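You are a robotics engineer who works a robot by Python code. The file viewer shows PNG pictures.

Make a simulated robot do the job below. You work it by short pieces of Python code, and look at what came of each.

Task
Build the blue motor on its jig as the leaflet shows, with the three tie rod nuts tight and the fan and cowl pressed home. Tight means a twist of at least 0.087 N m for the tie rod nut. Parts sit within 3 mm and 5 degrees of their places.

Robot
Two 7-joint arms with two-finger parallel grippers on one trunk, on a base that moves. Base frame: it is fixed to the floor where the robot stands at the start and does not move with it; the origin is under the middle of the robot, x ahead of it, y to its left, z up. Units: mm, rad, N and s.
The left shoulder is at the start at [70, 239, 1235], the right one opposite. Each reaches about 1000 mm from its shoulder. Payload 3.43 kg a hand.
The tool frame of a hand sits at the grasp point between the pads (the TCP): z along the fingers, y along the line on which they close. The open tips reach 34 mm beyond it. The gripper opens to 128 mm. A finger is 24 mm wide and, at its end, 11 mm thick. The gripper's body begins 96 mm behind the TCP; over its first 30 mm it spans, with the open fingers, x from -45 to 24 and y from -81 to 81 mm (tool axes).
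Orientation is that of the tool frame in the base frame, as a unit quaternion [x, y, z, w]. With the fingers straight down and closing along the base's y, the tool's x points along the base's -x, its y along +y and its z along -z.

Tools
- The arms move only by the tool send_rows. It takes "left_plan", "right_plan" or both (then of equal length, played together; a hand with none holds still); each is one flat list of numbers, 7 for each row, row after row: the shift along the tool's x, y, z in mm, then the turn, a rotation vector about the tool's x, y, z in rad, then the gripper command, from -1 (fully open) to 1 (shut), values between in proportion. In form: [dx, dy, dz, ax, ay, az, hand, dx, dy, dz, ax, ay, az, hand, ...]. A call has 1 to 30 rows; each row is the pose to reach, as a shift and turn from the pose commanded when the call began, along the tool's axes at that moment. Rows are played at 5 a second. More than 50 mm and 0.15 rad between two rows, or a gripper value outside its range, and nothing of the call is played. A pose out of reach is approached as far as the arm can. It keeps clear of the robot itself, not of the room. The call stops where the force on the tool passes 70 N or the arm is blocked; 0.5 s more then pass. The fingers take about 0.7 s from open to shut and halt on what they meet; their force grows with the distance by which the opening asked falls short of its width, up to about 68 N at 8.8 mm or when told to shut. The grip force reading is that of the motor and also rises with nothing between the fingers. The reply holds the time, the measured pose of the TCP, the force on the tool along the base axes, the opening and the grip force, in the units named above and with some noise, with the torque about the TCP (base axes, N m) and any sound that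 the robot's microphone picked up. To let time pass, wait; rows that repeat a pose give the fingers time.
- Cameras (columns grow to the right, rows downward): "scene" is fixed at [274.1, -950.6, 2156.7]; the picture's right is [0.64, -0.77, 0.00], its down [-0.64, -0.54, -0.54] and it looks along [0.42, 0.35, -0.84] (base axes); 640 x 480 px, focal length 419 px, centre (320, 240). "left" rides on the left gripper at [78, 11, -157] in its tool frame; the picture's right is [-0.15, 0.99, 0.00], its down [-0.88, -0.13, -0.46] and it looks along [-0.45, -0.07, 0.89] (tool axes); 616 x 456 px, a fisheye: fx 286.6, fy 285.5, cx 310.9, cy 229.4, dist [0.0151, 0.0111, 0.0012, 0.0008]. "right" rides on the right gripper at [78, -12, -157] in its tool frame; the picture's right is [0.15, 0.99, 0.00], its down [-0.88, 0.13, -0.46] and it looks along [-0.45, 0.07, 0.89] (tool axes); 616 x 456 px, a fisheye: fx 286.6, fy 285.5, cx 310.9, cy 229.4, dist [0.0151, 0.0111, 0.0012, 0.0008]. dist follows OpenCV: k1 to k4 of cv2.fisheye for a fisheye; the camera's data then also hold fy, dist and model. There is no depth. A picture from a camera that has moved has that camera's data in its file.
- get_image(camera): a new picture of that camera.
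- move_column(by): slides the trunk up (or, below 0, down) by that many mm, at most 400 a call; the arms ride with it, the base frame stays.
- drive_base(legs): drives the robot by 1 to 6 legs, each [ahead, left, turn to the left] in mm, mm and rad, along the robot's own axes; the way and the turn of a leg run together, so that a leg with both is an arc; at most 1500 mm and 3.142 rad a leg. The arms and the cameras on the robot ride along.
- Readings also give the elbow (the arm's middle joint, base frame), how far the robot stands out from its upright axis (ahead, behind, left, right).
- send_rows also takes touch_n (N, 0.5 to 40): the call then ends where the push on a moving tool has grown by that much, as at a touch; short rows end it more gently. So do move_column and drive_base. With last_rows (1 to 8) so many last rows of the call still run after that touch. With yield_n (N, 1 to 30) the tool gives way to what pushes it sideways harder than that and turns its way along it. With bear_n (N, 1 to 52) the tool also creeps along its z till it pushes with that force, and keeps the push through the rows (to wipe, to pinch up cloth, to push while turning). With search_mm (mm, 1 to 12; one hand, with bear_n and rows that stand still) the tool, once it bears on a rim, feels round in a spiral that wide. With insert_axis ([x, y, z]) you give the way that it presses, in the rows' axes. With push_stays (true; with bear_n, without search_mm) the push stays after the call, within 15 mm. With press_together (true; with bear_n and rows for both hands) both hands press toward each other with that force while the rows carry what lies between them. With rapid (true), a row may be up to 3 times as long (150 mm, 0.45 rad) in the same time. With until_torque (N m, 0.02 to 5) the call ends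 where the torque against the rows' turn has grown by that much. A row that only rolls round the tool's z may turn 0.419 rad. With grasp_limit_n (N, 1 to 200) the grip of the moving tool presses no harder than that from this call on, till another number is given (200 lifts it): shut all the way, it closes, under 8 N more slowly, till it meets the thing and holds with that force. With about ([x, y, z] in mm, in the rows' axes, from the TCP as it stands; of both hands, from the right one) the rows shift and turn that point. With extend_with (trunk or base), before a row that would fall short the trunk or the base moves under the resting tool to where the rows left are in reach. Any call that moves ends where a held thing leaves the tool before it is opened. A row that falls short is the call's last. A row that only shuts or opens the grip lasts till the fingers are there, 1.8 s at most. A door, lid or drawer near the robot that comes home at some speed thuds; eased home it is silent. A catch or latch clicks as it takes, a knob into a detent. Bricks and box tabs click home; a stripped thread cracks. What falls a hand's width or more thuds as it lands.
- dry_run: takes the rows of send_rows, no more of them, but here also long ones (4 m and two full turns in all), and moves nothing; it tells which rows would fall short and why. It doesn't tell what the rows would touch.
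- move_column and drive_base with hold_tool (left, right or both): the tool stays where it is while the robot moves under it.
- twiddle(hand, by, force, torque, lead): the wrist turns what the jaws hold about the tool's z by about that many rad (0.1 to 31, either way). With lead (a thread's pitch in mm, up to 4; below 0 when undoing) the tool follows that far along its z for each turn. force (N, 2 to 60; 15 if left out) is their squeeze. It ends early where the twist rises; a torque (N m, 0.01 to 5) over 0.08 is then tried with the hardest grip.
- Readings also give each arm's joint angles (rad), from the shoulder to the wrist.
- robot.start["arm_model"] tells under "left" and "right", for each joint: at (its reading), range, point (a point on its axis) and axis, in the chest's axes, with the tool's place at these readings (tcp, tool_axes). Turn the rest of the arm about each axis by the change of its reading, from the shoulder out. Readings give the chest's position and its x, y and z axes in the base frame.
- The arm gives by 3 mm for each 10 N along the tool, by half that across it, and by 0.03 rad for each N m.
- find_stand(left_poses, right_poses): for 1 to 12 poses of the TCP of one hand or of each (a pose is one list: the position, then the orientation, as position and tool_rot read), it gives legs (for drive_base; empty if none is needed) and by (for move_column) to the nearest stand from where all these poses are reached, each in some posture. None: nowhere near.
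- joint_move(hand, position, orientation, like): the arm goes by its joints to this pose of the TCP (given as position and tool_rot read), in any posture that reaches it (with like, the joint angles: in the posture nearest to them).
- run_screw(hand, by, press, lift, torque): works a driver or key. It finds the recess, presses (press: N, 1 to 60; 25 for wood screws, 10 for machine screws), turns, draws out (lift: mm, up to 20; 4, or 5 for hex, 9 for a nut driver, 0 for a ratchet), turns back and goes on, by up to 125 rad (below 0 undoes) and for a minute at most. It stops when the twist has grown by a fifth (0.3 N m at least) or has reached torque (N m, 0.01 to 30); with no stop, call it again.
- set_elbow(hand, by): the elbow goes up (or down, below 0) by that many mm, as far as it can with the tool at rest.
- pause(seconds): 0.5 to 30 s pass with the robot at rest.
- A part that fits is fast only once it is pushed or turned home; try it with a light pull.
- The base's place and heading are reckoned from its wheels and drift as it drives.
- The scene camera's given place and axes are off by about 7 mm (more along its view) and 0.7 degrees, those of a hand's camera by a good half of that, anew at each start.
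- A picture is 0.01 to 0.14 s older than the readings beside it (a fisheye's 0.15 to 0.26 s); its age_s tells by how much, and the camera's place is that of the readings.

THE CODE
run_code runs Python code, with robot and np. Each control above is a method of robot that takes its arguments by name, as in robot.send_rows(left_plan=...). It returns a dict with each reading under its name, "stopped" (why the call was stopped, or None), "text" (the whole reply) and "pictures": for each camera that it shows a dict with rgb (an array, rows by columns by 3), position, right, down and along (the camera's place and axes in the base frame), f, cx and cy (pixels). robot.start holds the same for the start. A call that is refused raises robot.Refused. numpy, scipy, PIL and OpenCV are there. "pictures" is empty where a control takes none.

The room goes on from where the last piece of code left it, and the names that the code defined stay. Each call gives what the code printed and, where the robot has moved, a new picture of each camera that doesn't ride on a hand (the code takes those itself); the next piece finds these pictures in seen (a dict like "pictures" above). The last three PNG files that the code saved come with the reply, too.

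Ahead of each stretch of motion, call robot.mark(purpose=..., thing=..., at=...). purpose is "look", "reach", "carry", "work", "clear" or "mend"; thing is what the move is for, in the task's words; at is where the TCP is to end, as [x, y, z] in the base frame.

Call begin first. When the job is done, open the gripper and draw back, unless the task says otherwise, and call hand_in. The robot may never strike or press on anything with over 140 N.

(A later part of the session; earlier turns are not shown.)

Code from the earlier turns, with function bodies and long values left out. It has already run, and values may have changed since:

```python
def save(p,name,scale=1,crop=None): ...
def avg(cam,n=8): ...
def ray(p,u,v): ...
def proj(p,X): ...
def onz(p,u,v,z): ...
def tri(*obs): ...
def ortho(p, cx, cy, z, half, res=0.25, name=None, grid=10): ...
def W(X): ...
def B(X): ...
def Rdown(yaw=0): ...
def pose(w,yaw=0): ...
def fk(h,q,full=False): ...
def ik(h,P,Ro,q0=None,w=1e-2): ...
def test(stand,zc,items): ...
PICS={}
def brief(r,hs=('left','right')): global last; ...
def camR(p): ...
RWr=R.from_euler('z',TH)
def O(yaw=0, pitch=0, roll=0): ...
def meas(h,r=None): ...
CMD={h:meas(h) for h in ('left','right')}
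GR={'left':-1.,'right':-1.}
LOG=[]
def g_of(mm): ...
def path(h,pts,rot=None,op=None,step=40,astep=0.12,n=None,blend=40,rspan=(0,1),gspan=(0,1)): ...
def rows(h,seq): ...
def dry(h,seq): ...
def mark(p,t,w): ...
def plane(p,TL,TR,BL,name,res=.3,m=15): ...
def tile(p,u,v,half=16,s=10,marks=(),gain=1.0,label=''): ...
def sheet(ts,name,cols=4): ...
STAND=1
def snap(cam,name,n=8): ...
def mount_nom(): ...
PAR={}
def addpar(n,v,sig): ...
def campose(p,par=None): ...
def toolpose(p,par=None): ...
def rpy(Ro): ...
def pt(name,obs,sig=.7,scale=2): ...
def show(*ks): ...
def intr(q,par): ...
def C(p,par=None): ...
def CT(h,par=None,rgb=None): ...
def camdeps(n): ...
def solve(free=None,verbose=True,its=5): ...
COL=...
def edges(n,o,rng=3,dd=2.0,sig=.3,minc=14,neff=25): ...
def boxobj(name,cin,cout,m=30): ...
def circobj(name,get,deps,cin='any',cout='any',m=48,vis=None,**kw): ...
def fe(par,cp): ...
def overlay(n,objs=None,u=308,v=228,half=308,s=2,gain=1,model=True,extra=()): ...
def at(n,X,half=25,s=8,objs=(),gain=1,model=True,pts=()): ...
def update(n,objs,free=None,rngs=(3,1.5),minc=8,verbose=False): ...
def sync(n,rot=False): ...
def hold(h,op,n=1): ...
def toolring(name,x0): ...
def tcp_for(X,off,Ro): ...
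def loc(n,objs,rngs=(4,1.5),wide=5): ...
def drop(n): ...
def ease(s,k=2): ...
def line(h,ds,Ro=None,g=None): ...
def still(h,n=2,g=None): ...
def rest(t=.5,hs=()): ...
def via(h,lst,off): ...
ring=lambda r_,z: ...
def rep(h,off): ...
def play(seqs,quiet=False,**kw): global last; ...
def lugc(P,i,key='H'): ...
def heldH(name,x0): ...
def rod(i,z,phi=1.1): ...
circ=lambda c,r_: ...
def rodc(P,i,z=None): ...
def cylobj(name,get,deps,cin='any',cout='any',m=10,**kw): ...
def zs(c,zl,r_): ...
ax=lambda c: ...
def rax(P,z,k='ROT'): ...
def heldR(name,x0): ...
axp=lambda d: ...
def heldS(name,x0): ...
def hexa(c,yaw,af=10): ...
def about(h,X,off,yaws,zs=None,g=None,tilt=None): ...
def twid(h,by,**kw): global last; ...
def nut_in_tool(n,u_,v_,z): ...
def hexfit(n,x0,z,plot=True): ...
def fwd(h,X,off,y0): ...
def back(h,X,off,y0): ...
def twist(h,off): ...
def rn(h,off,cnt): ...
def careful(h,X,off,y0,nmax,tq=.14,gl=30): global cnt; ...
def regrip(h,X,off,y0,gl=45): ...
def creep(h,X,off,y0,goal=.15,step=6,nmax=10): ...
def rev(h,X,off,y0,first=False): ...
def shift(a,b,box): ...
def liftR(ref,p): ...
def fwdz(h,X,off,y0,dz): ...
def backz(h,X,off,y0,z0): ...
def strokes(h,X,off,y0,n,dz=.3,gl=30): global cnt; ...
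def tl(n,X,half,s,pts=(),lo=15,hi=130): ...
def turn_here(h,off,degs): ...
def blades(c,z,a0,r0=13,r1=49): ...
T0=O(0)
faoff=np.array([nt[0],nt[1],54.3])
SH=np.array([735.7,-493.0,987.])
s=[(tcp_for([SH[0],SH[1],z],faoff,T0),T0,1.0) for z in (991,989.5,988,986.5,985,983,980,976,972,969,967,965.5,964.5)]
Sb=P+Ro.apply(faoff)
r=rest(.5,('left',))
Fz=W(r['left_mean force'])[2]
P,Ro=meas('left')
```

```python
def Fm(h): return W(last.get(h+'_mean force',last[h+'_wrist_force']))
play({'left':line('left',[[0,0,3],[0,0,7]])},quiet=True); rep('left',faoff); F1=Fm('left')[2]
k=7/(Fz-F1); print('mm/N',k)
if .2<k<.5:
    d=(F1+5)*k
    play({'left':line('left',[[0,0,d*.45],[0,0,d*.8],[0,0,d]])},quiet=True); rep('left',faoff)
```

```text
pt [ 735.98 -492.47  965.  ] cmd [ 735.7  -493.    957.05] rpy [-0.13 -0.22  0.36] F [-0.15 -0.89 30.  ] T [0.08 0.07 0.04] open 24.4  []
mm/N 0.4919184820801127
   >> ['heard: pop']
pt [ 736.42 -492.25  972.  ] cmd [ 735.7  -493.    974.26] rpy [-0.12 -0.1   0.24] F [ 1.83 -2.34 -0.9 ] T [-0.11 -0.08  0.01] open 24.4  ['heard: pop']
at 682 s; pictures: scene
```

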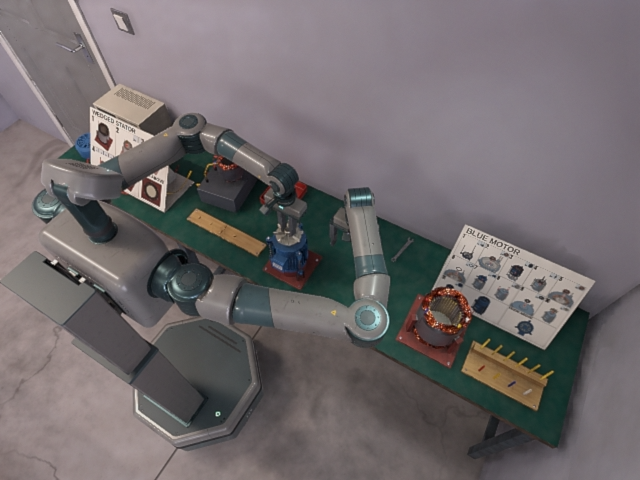

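```python
mark('mend','fan',tcp_for([SH[0],SH[1],964.],faoff,T0))
s=line('left',[[.2,-.3,z] for z in (6,13,16.5,15,9,2,-3,-6,-8)])
play({'left':s},quiet=True,touch_n=15); rep('left',faoff)
if not last['stopped']:
    r=play({'left':still('left',10)},bear_n=45,quiet=True); rep('left',faoff); print(W(r['left_wrist_force']))
snap('left','l72',8); P,Ro=loc('l72',['board','edge','plate','S2o']); print('fan bottom',P+Ro.apply(faoff),SH); Sb=P+Ro.apply(faoff)
sheet([at('l72',SH,90,4,objs=['S2o'],pts=[circ(Sb+[0,0,2],44),circ(Sb+[0,0,17.6],50.4),circ(Sb+[0,0,29.5],7)],gain=1.2)],'a.png',2)
```

```text
>> ['heard: snap']
pt [ 735.72 -492.73  965.3 ] cmd [ 735.9  -493.3   966.26] rpy [-0.01 -0.11  0.24] F [ 1.23 -1.12  5.4 ] T [-0.13 -0.18  0.02] open 24.4  ['heard: snap']
pt [ 737.18 -493.18  965.3 ] cmd [ 735.9  -493.3   952.28] rpy [-0.13 -0.22  0.24] F [ 1.4   0.24 37.19] T [0.12 0.04 0.  ] open 24.4  []
[ 0.4   0.54 43.9 ]
l72 {'board': 55, 'edge': 162, 'plate': 14, 'S2o': 19}
l72 by picture [ 735.65 -492.73 1017.91] [ 0.   -0.14  0.26] age 0.224
fan bottom [ 736.18 -493.08  963.61] [ 735.7 -493.   987. ]
at 687 s; pictures: scene, a.png
```

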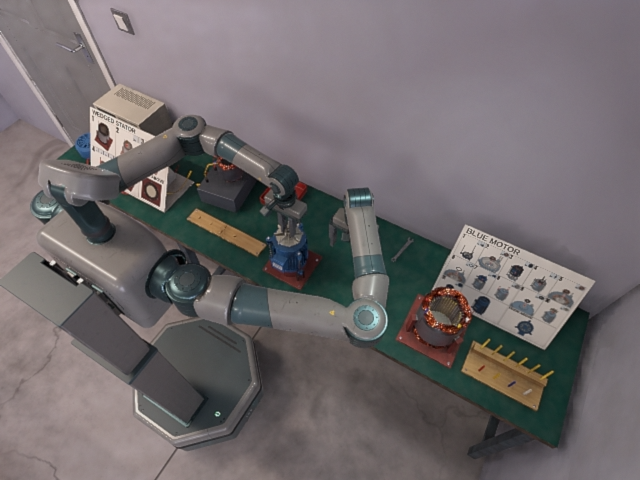

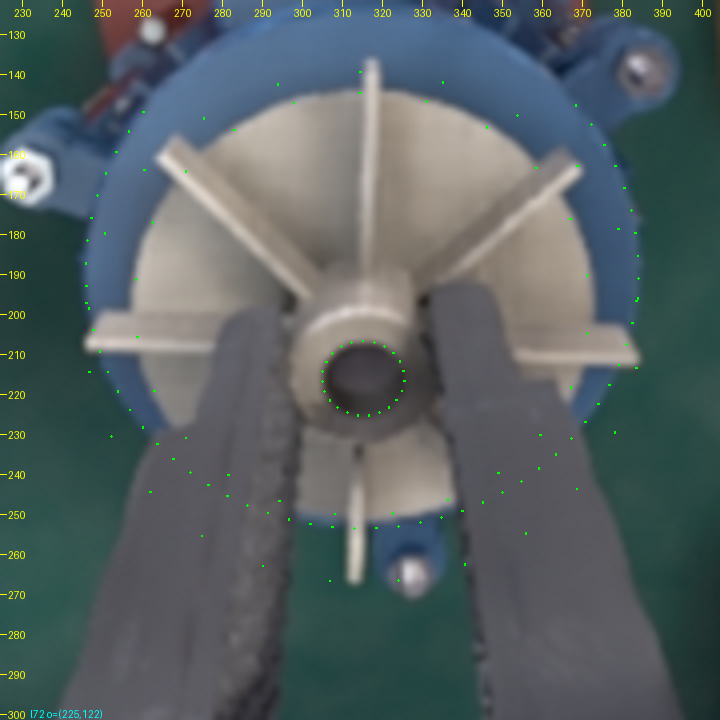

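```python
mark('work','fan',tcp_for([SH[0],SH[1],964.],faoff,T0))
play({'left':line('left',[[0,0,5],[0,0,11],[0,0,14.5]])},quiet=True); rep('left',faoff)
for k in range(4):
    F1=Fm('left')[2]
    if F1<-2.5 or 'pop' in last['text']: break
    d=np.clip((F1+3.5)*.27,.5,3)
    play({'left':line('left',[[0,0,d*.6],[0,0,d]])},quiet=True); rep('left',faoff)
```

```text
pt [ 737.46 -493.23  965.3 ] cmd [ 735.9  -493.3   966.78] rpy [-0.01 -0.11  0.24] F [-0.18  0.74 11.9 ] T [-0.08 -0.05 -0.01] open 24.4  []
pt [ 737.32 -492.91  965.3 ] cmd [ 735.9  -493.3   969.78] rpy [-0.12 -0.1   0.24] F [ 2.22 -0.68  5.1 ] T [-0.12 -0.01 -0.01] open 24.4  []
pt [ 737.19 -492.98  965.3 ] cmd [ 735.9  -493.3   972.11] rpy [-0.01 -0.11  0.24] F [ 0.59 -1.32  0.1 ] T [-0.17 -0.11  0.02] open 24.4  []
pt [ 737.18 -493.08  965.4 ] cmd [ 735.9  -493.3   973.08] rpy [-0.01 -0.11  0.24] F [ 1.3  -0.12 -4.8 ] T [-0.12 -0.14  0.  ] open 24.4  []
at 690 s; pictures: scene
```

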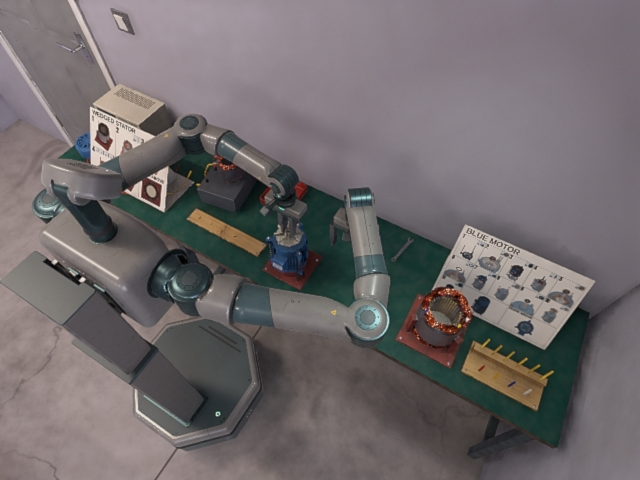

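```python
CW=np.array([765,640,790.])
c2=[]
for n,p in PICS.items():
    try:
        c=C(n); uv=proj(c,CW); d=CW-c['position']
        if 5<uv[0]<610 and 5<uv[1]<450 and d@c['along']>0 and (p['cam']=='scene' or np.hypot(uv[0]-311,uv[1]-229)<330): c2.append((n,int(np.linalg.norm(d)),uv.round()))
    except Exception as ex: print(n,ex)
print(c2)
snap('scene','s9',16)
ns=[n for n,_,_ in c2][:7]+['s9']
sheet([at(n,CW,45,5,gain=1.4,pts=[circ(CW,62)]) for n in ns],'a.png',4)
```

```text
[('l0', 819, array([582., 133.])), ('r0', 1128, array([609., 278.])), ('sc', 2226, array([ 86., 144.])), ('sc2', 2226, array([ 86., 144.])), ('l18', 601, array([431., 345.])), ('l19', 559, array([442., 372.])), ('l20', 530, array([455., 399.])), ('l21', 607, array([428., 337.])), ('r23', 1255, array([407., 447.])), ('l43', 1199, array([184., 441.])), ('l44', 1198, array([183., 440.])), ('r47', 1293, array([546., 401.])), ('r48', 1300, array([546., 399.]))]
at 690 s; pictures: a.png
```

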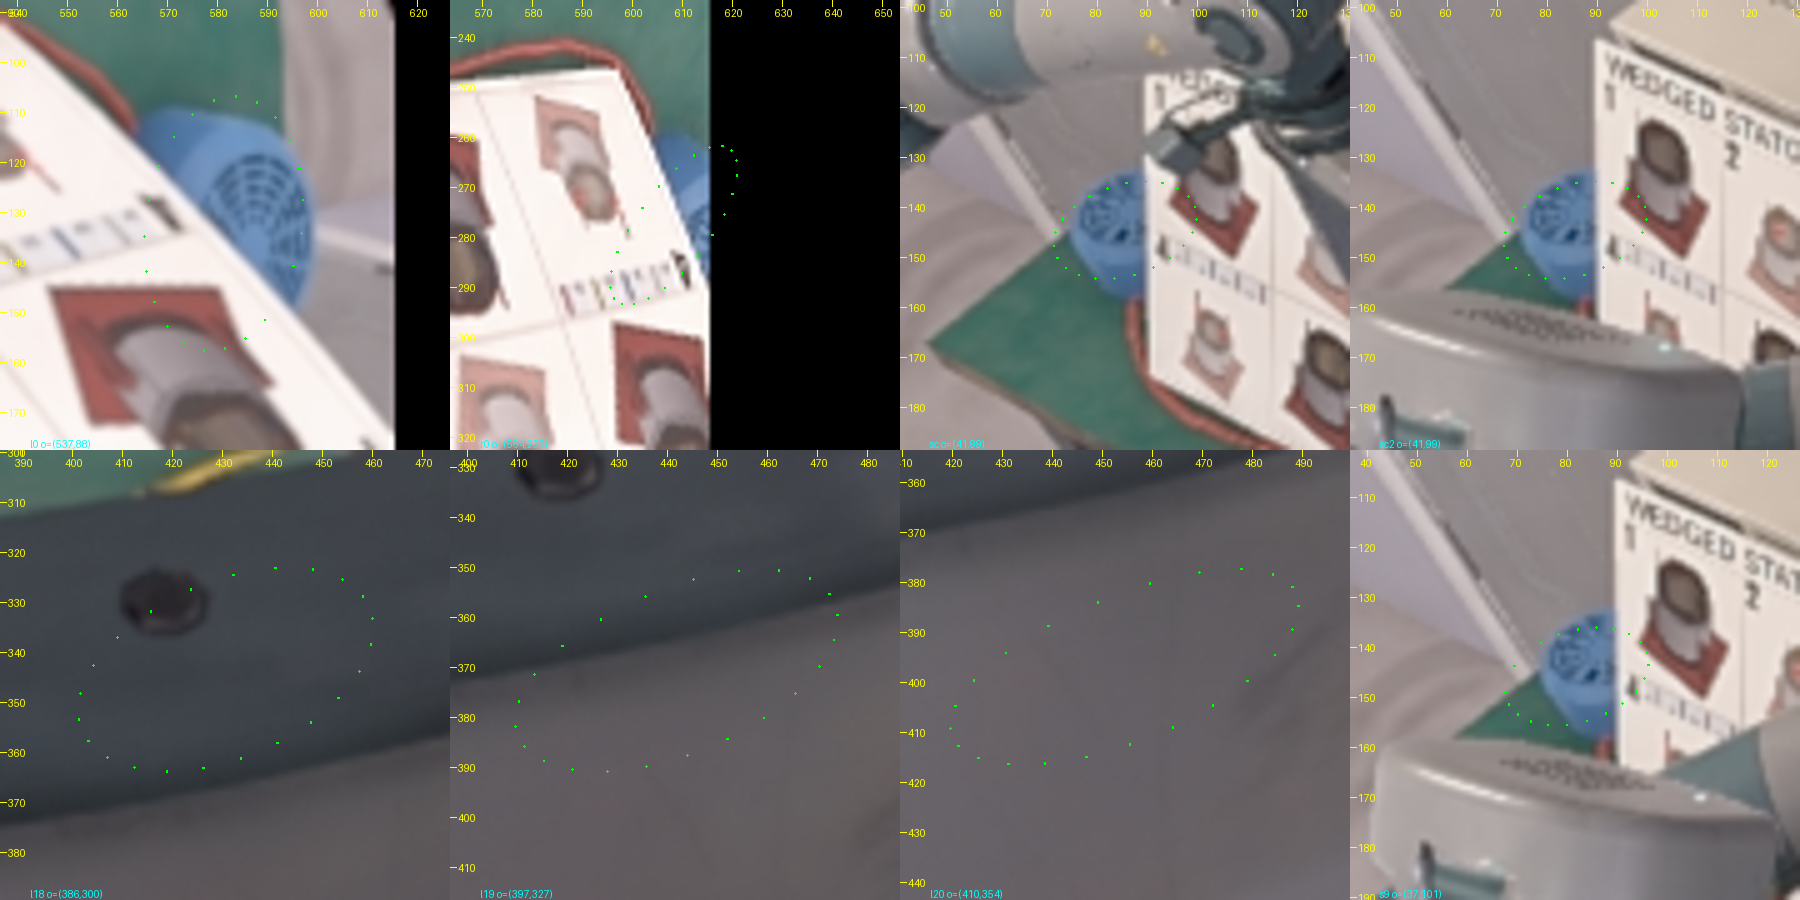

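```python
print(tri((C('l0'),588,133.5),(C('sc'),86,142)))
print(C('l0')['position'],C('r0')['position'])
print('table corner',onz(C('sc'),46.5,167,757.3), 'left edge',onz(C('sc'),74,146.5,757.3),onz(C('l0'),593,95,757.3))
print('cable',onz(C('sc'),86.5,162,761),onz(C('l0'),562,110,761))
print('leaflet foot corner',onz(C('sc'),90,173,758),onz(C('r0'),597.5,246.5,758))
print('leaflet top corner ray',[onz(C('sc2'),90,106.5,z) for z in(1000,1018)])
LF=np.array([950,-1180,880.]); c3=[]
for n,p in PICS.items():
    if p['cam']=='scene': continue
    c=C(n); uv=proj(c,LF); d=LF-c['position']
    if 5<uv[0]<610 and 5<uv[1]<330 and d@c['along']>0: c3.append((int(np.linalg.norm(d)),n,uv.round()))
print(sorted(c3,key=lambda x:x[0])[:12])
import os; print(sorted(os.listdir('.')))
save(PICS['l0'],'a.png',1.6); save(PICS['l18'],'b.png',1.6); save(PICS['r2'],'c.png',2)
```

```text
(array([728.58, 532.93, 893.13]), array([3.78, 3.78]))
[ 568.12   35.65 1307.85] [ 349.4  -304.8  1247.46]
table corner [591.12 718.67 757.3 ] left edge [743.05 713.96 757.3 ] [686.09 728.08 757.3 ]
cable [703.3  585.42 761.  ] [709.23 599.16 761.  ]
leaflet foot corner [666.38 524.78 758.  ] [662.99 533.79 758.  ]
leaflet top corner ray [array([ 827.63,  544.24, 1000.  ]), array([ 816.56,  520.53, 1018.  ])]
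[(340, 'r2', array([314., 100.])), (502, 'r13', array([ 69., 308.])), (529, 'r12', array([ 84., 288.])), (582, 'r9', array([107., 264.])), (582, 'r10', array([107., 264.])), (582, 'r11', array([107., 264.])), (584, 'r3', array([107., 264.])), (584, 'r4', array([107., 263.])), (584, 'r6', array([107., 263.])), (584, 'r7', array([107., 263.])), (585, 'r5', array([107., 263.])), (585, 'r8', array([107., 263.]))]
['.link', '.mark', '.new', '.shown', 'a.png', 'b.png', 'c.png', 'l.png', 'now.json', 'pics', 'printed.txt', 'r.png', 'sc.png']
at 690 s; pictures: a.png, b.png, c.png
```

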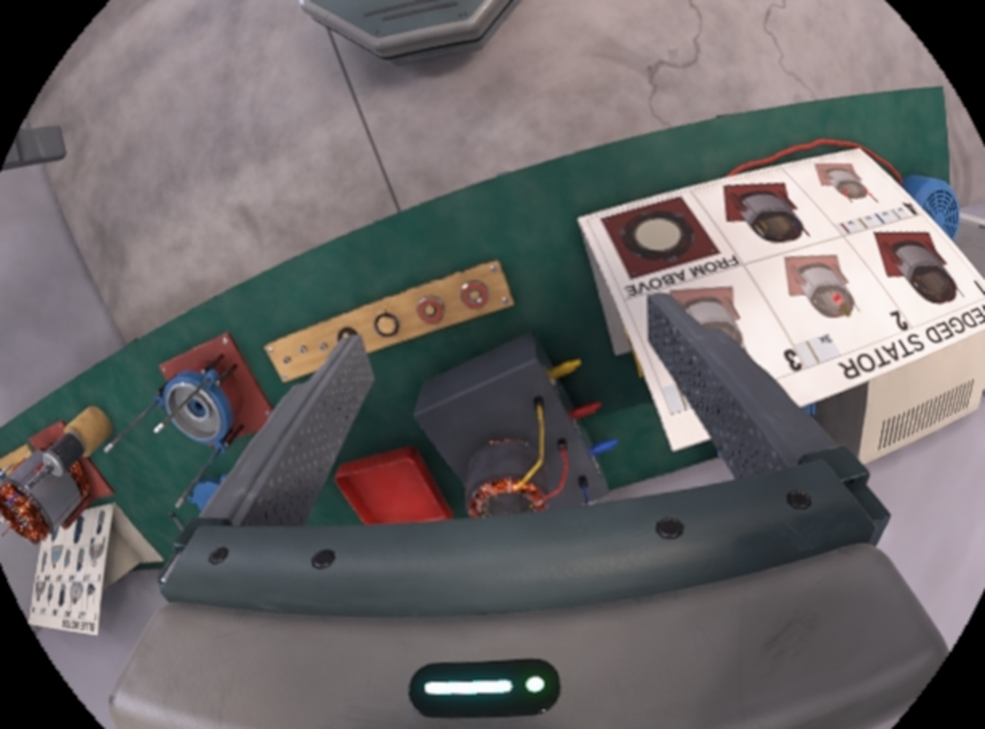

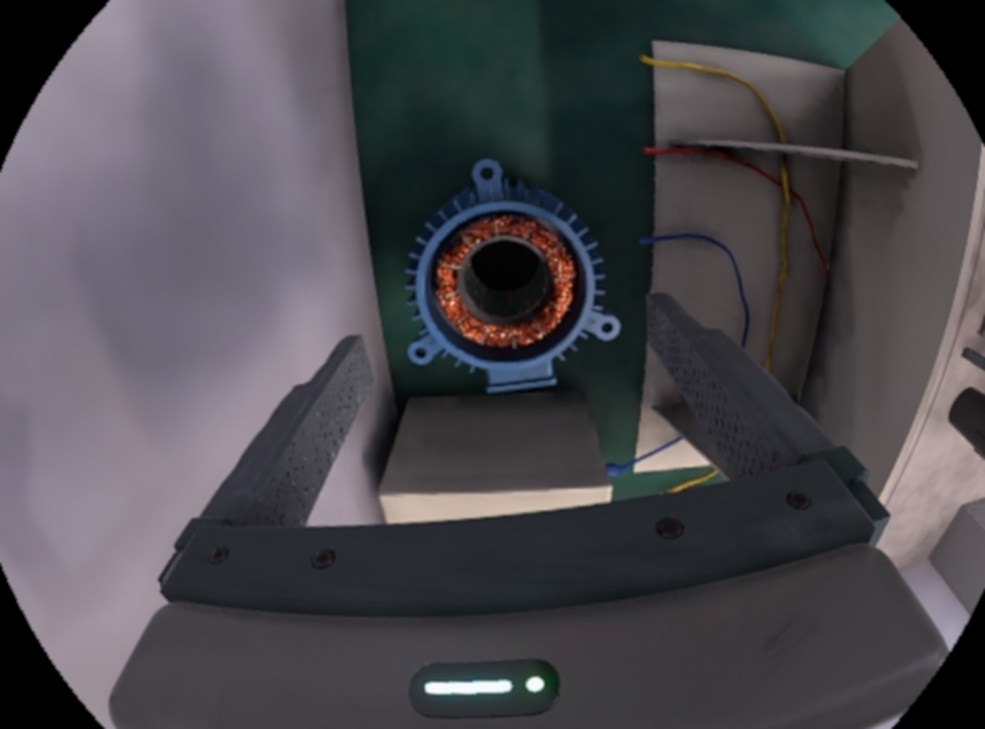

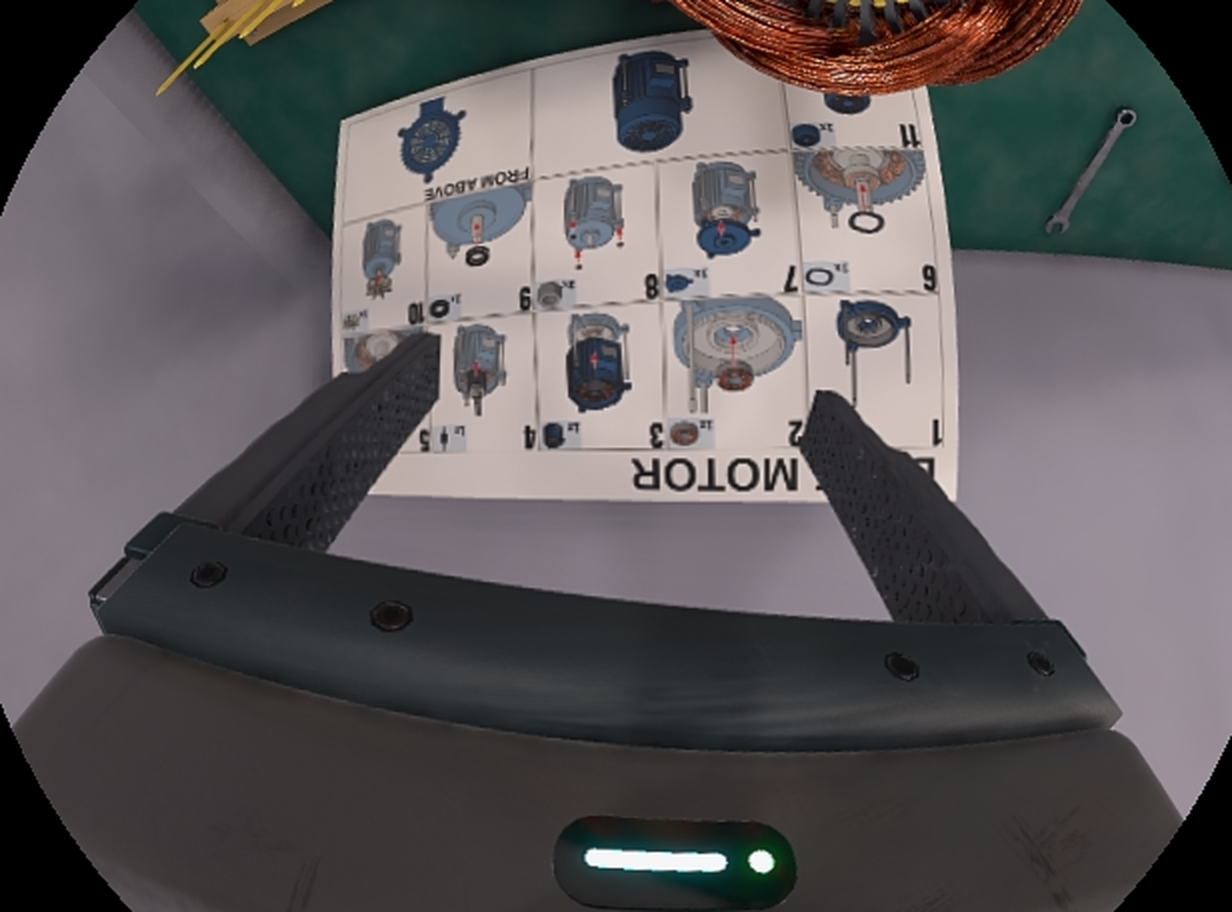

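```python
ts=[tile(PICS['r2'],326,50,32,8,gain=1.8).rotate(180),tile(PICS['r2'],216,70,32,8,gain=1.8).rotate(180),tile(PICS['r2'],415,58,32,8,gain=1.8).rotate(180)]
sheet(ts,'a.png',3)
for z in(805,812,820): print(z,onz(C('l0'),588,133.5,z),onz(C('sc'),86,142,z))
def pose(P,Ro): return [float(x) for x in B(P)]+[float(x) for x in (RWr*Ro).as_quat()]
for y in(0,45,90,-90):
    print(y,robot.find_stand(left_poses=[pose([762,625,815],O(y)),pose([762,625,900],O(y))])['text'])
    print(y,'both',robot.find_stand(left_poses=[pose([762,625,815],O(y)),pose([762,625,900],O(y)),pose([736,-493,1000],O(0)),pose([736,-493,1070],O(0))])['text'])
print(STAND,[k for k in PAR if 'odo' in k],[PAR[k] for k in PAR if 'odo' in k])
```

```text
805 [764.7  645.75 805.  ] [769.28 632.23 805.  ]
812 [761.96 637.26 812.  ] [765.9  623.88 812.  ]
820 [758.84 627.55 820.  ] [762.03 614.34 820.  ]
0 legs: [[0.0, 225.0, 0.0]]
by: 0.0
0 both legs: [[75.0, 75.0, 0.0], [0.0, 0.0, -0.262]]
by: -100.0
45 legs: [[0.0, 225.0, 0.0]]
by: 0.0
45 both legs: [[75.0, 75.0, 0.0], [0.0, 0.0, -0.262]]
by: -100.0
90 legs: [[0.0, 225.0, 0.0]]
by: 0.0
90 both legs: [[75.0, 75.0, 0.0], [0.0, 0.0, -0.262]]
by: -100.0
-90 legs: [[0.0, 225.0, 0.0]]
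by: 0.0
-90 both legs: [[75.0, 75.0, 0.0], [0.0, 0.0, -0.262]]
by: -100.0
1 ['odo0'] [array([-2.72,  1.84,  0.01])]
at 690 s; pictures: scene, a.png
```

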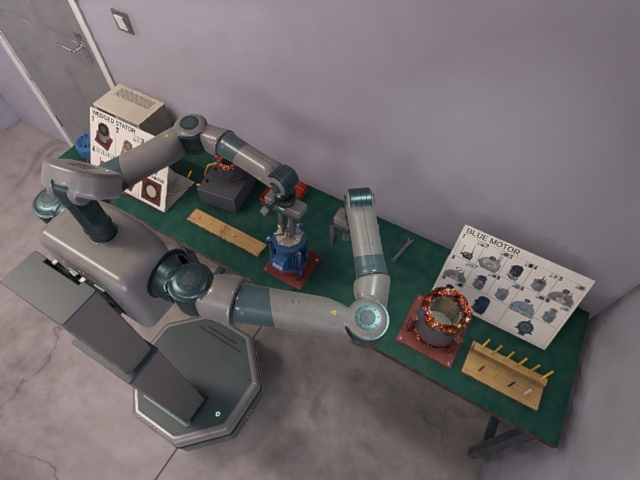

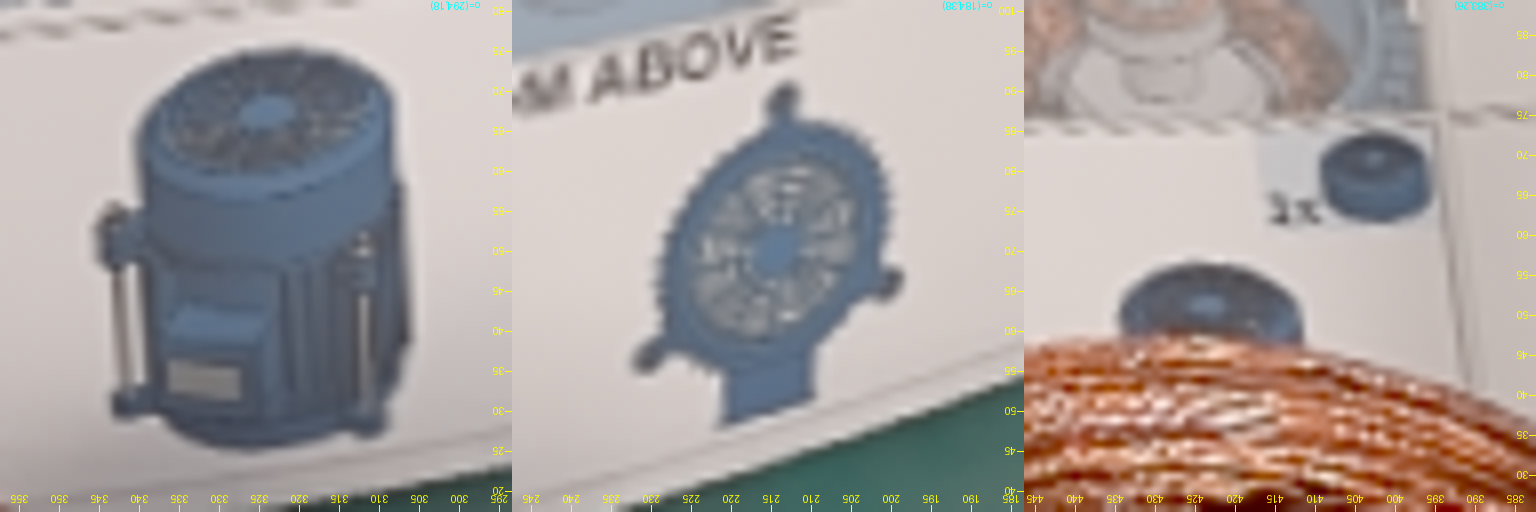

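```python
print('wall',onz(C('sc'),45,115,0),onz(C('sc'),70,142,0))
P0=CMD['left'][0].copy(); P0[2]=1018.0+1.3; CMD['left']=(P0,T0)
TC=O(62); G=np.array([750,345,1095.])
g=g_of(42)
s=[(P0-[0,0,1.3],T0,1.0),(P0-[0,0,1.3],T0,g)]
C_=CMD['left']; G_=GR['left']; CMD['left']=(s[-1][0],T0); GR['left']=g
s+=path('left',[P0+[0,0,60],[745,-100,1095],G],TC,op=128,blend=[30,60],step=46,rspan=(.15,1),gspan=(.12,1)); CMD['left']=C_; GR['left']=G_
sR=still('right',6)+path('right',[[760,-735,1100]],O(0),n=8); sR+= [sR[-1]]*(len(s)-len(sR))
t=robot.dry_run(left_plan=rows('left',s),right_plan=rows('right',sR))['text']; print(len(s),t)
if 'short' not in t:
    mark('reach','cowl',[763,630,815])
    play({'left':s,'right':sR},grasp_limit_n=200)
    snap('left','l73',6); snap('right','r59',6); save(PICS['l73'],'a.png',1.5); save(PICS['r59'],'b.png',1.5)
```

```text
wall [1198.8  2077.14    0.  ] [1099.17 1690.52    0.  ]
24 every row is in reach
t 695.9 stopped: None
left W [ 748.01  347.32 1096.9 ] rpy [ 0.19 -0.13 62.14] F [ 0.04 -1.53  0.3 ] T [-0.02  0.01  0.03] open 127.3 grip 0.1 q [ 1.71  1.42 -1.45  1.73 -1.51  1.83 -1.75]
right W [ 759.01 -733.64 1101.3 ] rpy [-0.21  0.25  0.24] F [0.94 0.15 0.  ] T [-0.   -0.01 -0.02] open 128.1 grip 0.1 q [ 1.67  1.33 -1.37  1.92  1.69 -1.84  0.61]
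at 696 s; pictures: scene, a.png, b.png
```

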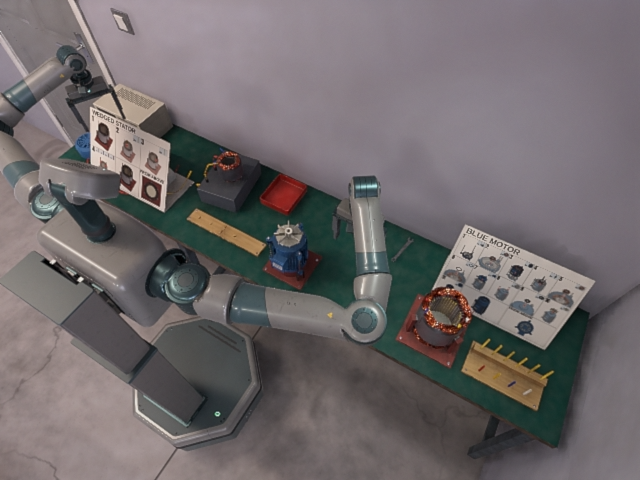

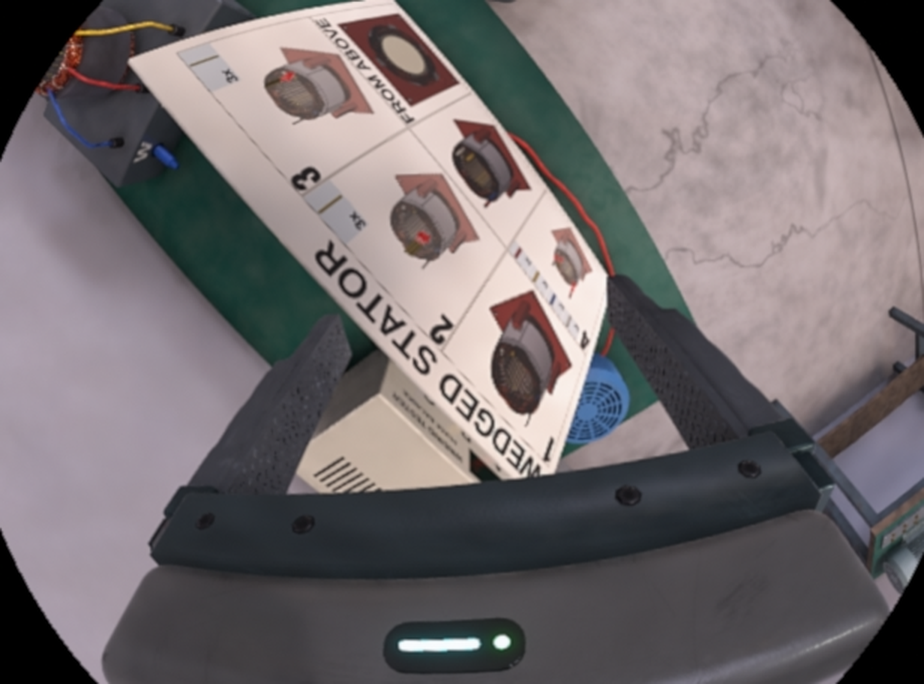

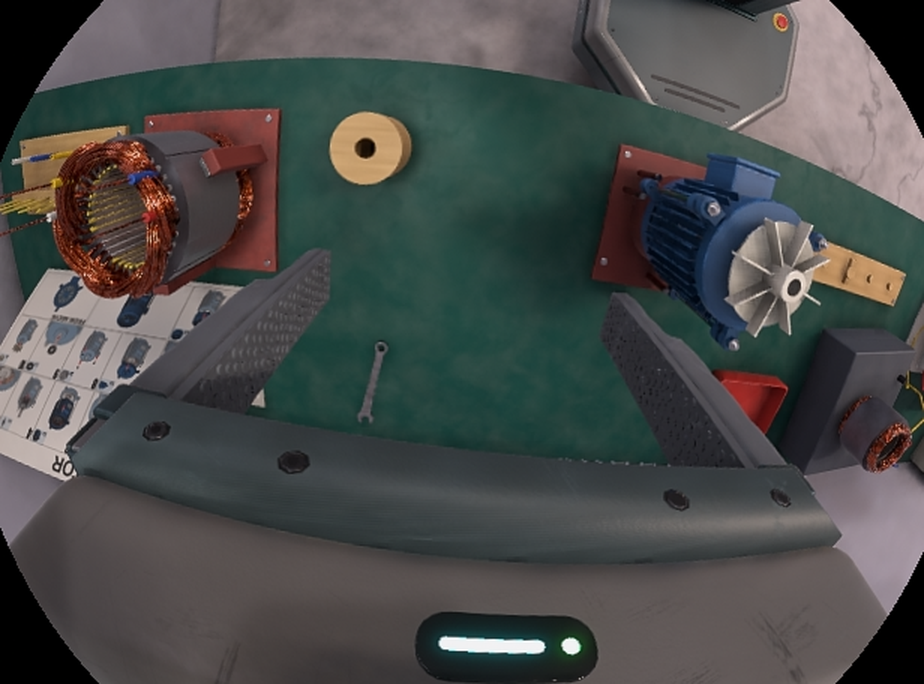

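```python
c=C('l73')
print('cowl',[onz(c,591/1.5,411/1.5,z) for z in(805,815)])
for nm,(u_,v_) in dict(foot=(893,312),beam=(820,445),legs=(830,490),top=(875,540)).items(): print(nm,[onz(c,u_/1.5,v_/1.5,z).round() for z in(0,200,750)])
print('elbow',W(last['left_elbow']),last['stands out'],W(last['right_elbow']))
print('leaflet corners',onz(c,610/1.5,278/1.5,758),onz(c,130/1.5,61/1.5,1018),[onz(c,556/1.5,465/1.5,z) for z in (980,1000)])
loc('r59',['board','edge','plate','S2o']); Sb=np.array([735.8,-493,963.8])
sheet([at('r59',Sb,60,6,pts=[circ(Sb+[0,0,2],44),circ(Sb+[0,0,17.6],50.4),circ(Sb+[0,0,29.5],7)],gain=1.2),tile(PICS['l73'],394,270,40,9,gain=1.3)],'a.png')
```

```text
cowl [array([767.98, 638.5 , 805.  ]), array([766.51, 630.46, 815.  ])]
foot [array([-550., 1799.,    0.]), array([-349., 1556.,  200.]), array([202., 888., 750.])]
beam [array([   0., 2304.,    0.]), array([ 113., 1980.,  200.]), array([ 422., 1090.,  750.])]
legs [array([ -37., 2803.,    0.]), array([  81., 2400.,  200.]), array([ 407., 1290.,  750.])]
top [array([-463., 4092.,    0.]), array([-276., 3482.,  200.]), array([ 237., 1805.,  750.])]
elbow [ 425.53  415.9  1244.7 ] [564.0, 299.0, 725.0, 722.0] [ 470.73 -890.45 1248.1 ]
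leaflet corners [656.91 513.15 758.  ] [ 822.62   98.19 1018.  ] [array([794.14, 531.14, 980.  ]), array([ 787.37,  512.59, 1000.  ])]
r59 {'board': 48, 'edge': 171, 'plate': 27, 'S2o': 7}
r59 by picture [ 759.26 -734.45 1101.23] [-0.24  0.41  0.1 ] age 0.234
at 696 s; pictures: a.png
```

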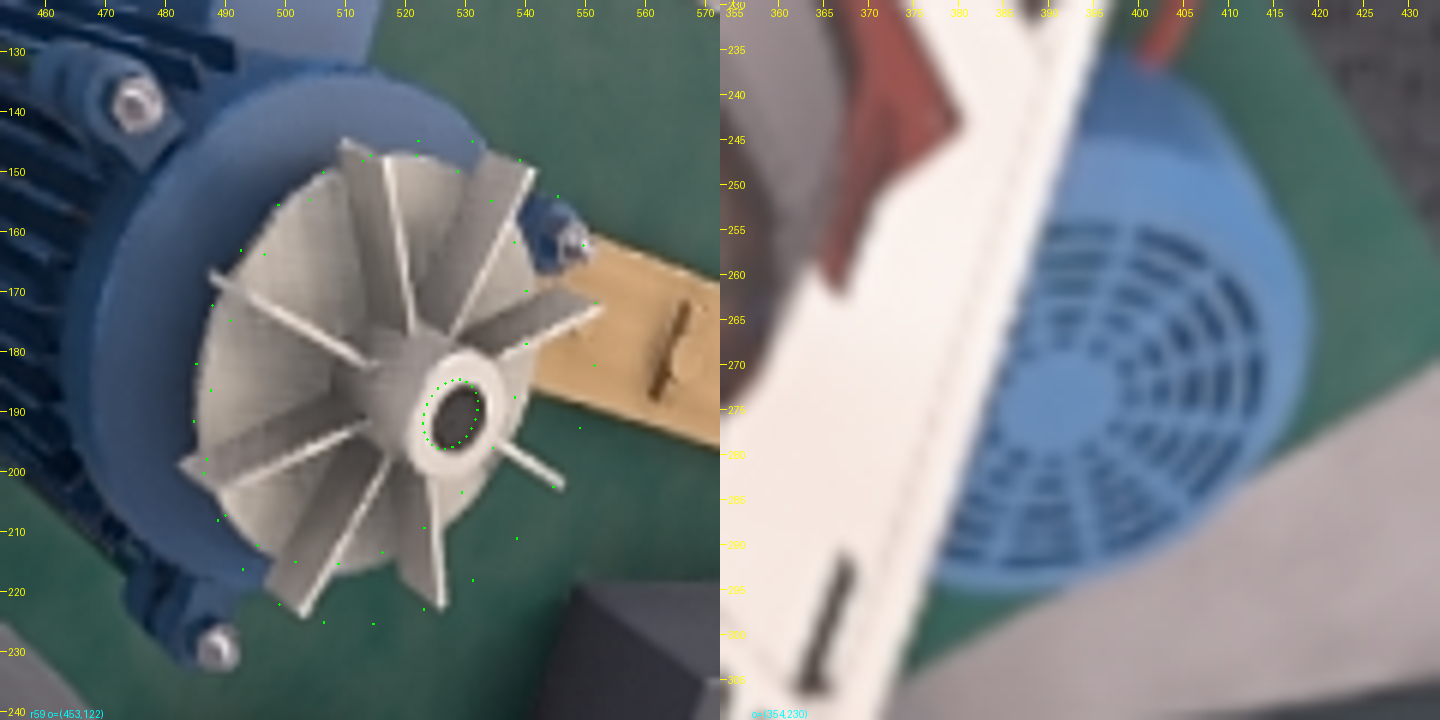

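```python
mark('reach','cowl',[770,630,805])
r=robot.drive_base(legs=[[0,280,0]]); LOG.append(r); brief(r); print(r['robot x, y, heading'])
STAND=2
for h in('left','right'): CMD[h]=(meas(h)[0],CMD[h][1])
snap('left','l74',10); snap('right','r60',10); save(PICS['l74'],'a.png',1.7); save(PICS['r60'],'b.png',1.5)
```

```text
t 698.6 stopped: None
left W [ 751.89  625.58 1097.5 ] rpy [ 0.28 -0.2  61.66] F [-0.3  -0.56  0.5 ] T [ 0.05 -0.02  0.02] open 127.3 grip 0.1 q [ 1.71  1.42 -1.45  1.73 -1.51  1.83 -1.75]
right W [ 754.95 -453.22 1101.7 ] rpy [-0.33  0.14 -0.22] F [-0.07 -0.39  0.8 ] T [ 0.03 -0.01  0.02] open 128.1 grip 0.1 q [ 1.67  1.33 -1.37  1.92  1.69 -1.84  0.61]
[253.3, 81.4, 0.17]
at 699 s; pictures: scene, a.png, b.png
```

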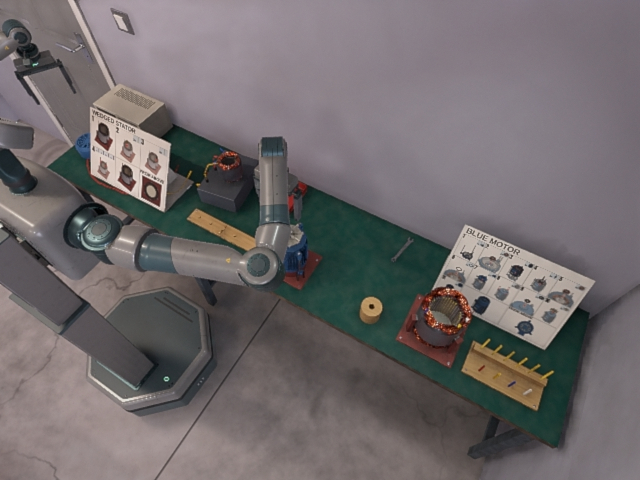

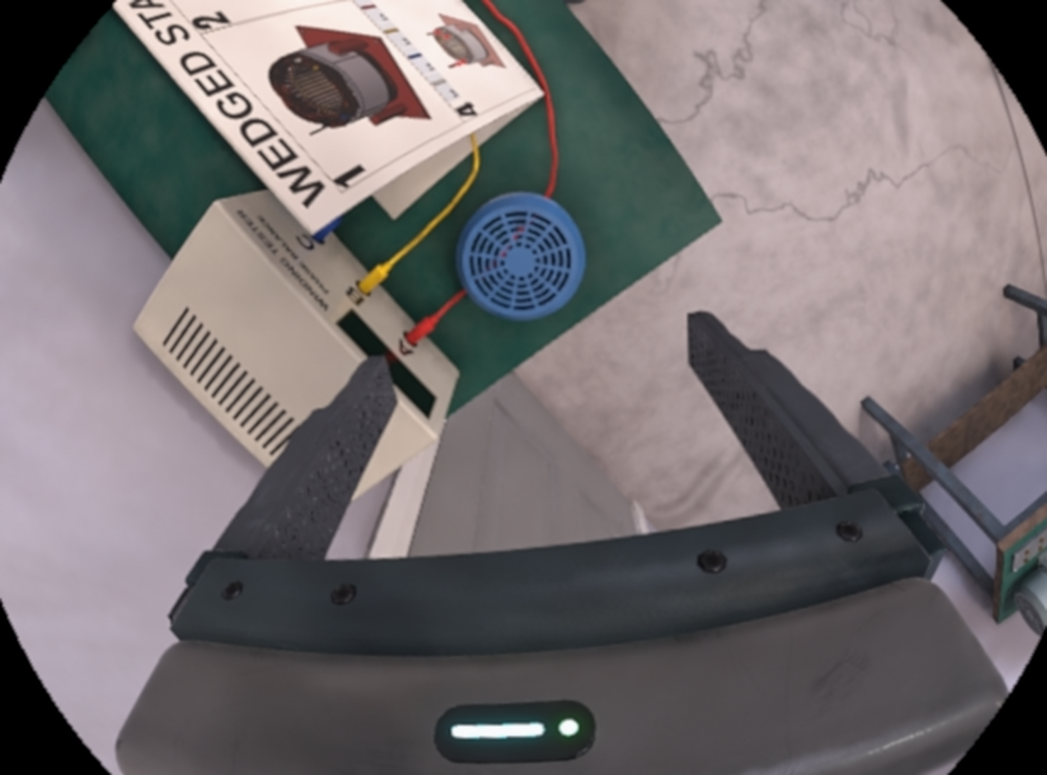

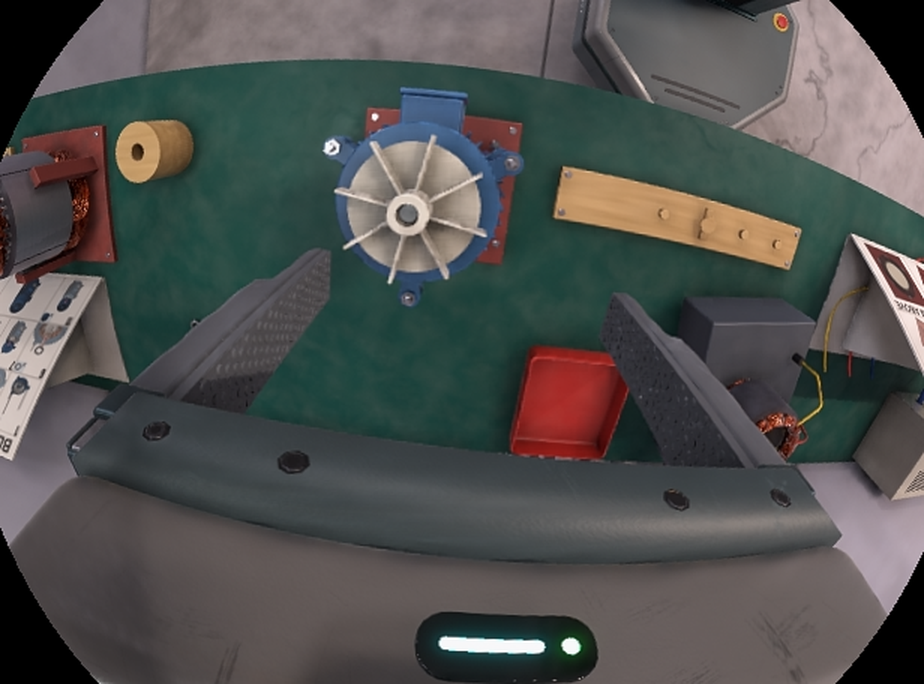

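```python
CMD['left']=(CMD['left'][0],O(61.6)); CMD['right']=(CMD['right'][0],O(-.4))
P,Ro=loc('r60',['board','edge','plate','S2o'],rngs=(6,3,1.5),wide=10); print('right pic - read',P-meas('right')[0])
X,e=tri((C('l73'),391,274),(C('l74'),520.5/1.7,261.5/1.7)); print(X,e)
CWc=X
print('leaflet top corner',onz(C('l74'),313/1.7,235/1.7,1018),'foot',onz(C('l74'),543/1.7,94/1.7,758),'tester top front',onz(C('l74'),438/1.7,438/1.7,900),onz(C('l74'),217/1.7,201/1.7,900),'plugs',onz(C('l74'),435/1.7,320/1.7,790),onz(C('l74'),388/1.7,268/1.7,790))
pts=[circ(X,45),circ([X[0],X[1],792],60),circ([X[0],X[1],757.3],60)]
sheet([at('l73',X-[0,0,20],45,9,pts=pts,gain=1.3),at('l74',X-[0,0,20],45,9,pts=pts,gain=1.3)],'a.png'); print(COL.keys())
```

```text
r60 {'board': 55, 'edge': 174, 'plate': 50, 'S2o': 42}
r60 by picture [ 753.41 -452.03 1101.35] [-0.25  0.37 -0.44] age 0.258
right pic - read [-1.53  1.19 -0.35]
[769.71 630.98 809.34] [2.43 2.43]
leaflet top corner [ 809.46  521.67 1018.  ] foot [654.98 517.09 758.  ] tester top front [902.97 694.25 900.  ] [907.99 421.09 900.  ] plugs [874.15 628.94 790.  ] [875.67 558.37 790.  ]
dict_keys(['green', 'wood', 'red', 'blue', 'grey', 'dark', 'any', 'notblue', 'dblue'])
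at 699 s; pictures: a.png
```

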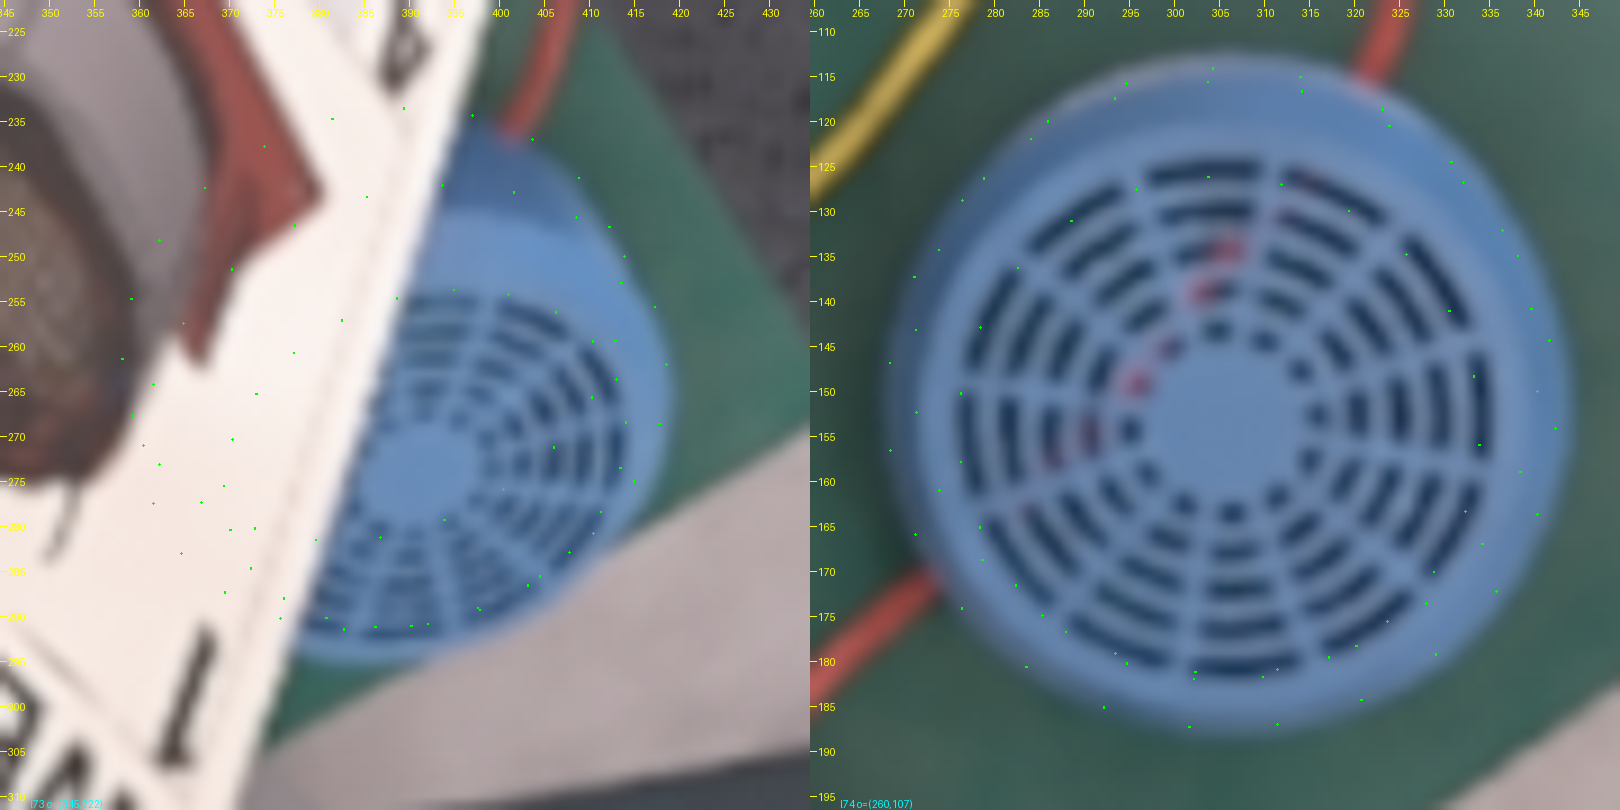

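```python
TC=O(61.6); X=onz(C('l74'),305.5,153.2,815); print(X)
G=np.array([X[0],X[1],868.])
s=path('left',[[G[0],G[1],1000],G],TC,blend=60,step=40)
dry('left',s); mark('reach','cowl',[G[0],G[1],812])
play({'left':ease(s)}); rest(.6)
snap('left','l75',10); save(PICS['l75'],'a.png',1.7)
addpar('cw',[X[0],X[1],61,798,53,815],[10,10,3,10,5,10])
circobj('cwb',lambda p:[p['cw'][0],p['cw'][1],757.5,p['cw'][2]],['cw'],cin='any',cout='green',m=72,vis='near')
circobj('cws',lambda p:[p['cw'][0],p['cw'][1],p['cw'][3],p['cw'][2]],['cw'],cin='blue',cout='green',m=72,vis='far')
circobj('cwsn',lambda p:[p['cw'][0],p['cw'][1],p['cw'][3],p['cw'][2]],['cw'],cin='blue',cout='blue',m=72,vis='near')
circobj('cwt',lambda p:[p['cw'][0],p['cw'][1],p['cw'][5],p['cw'][4]],['cw'],cin='blue',cout='blue',m=72)
sheet([at('l75',[X[0],X[1],800],100,5,objs=['cwb','cws','cwsn','cwt'],gain=1.3)],'b.png')
```

```text
[766.67 628.69 815.  ]
every row is in reach
t 700.8 stopped: None
left W [766.47 629.6  866.8 ] rpy [ 0.25 -0.04 61.66] F [ 0.25  0.26 -0.3 ] T [ 0.01  0.01 -0.02] open 127.3 grip 0.0 q [ 1.38  1.38 -1.68  1.66 -1.64  1.28 -1.77]
t 701.4 stopped: None
at 701 s; pictures: scene, a.png, b.png
```

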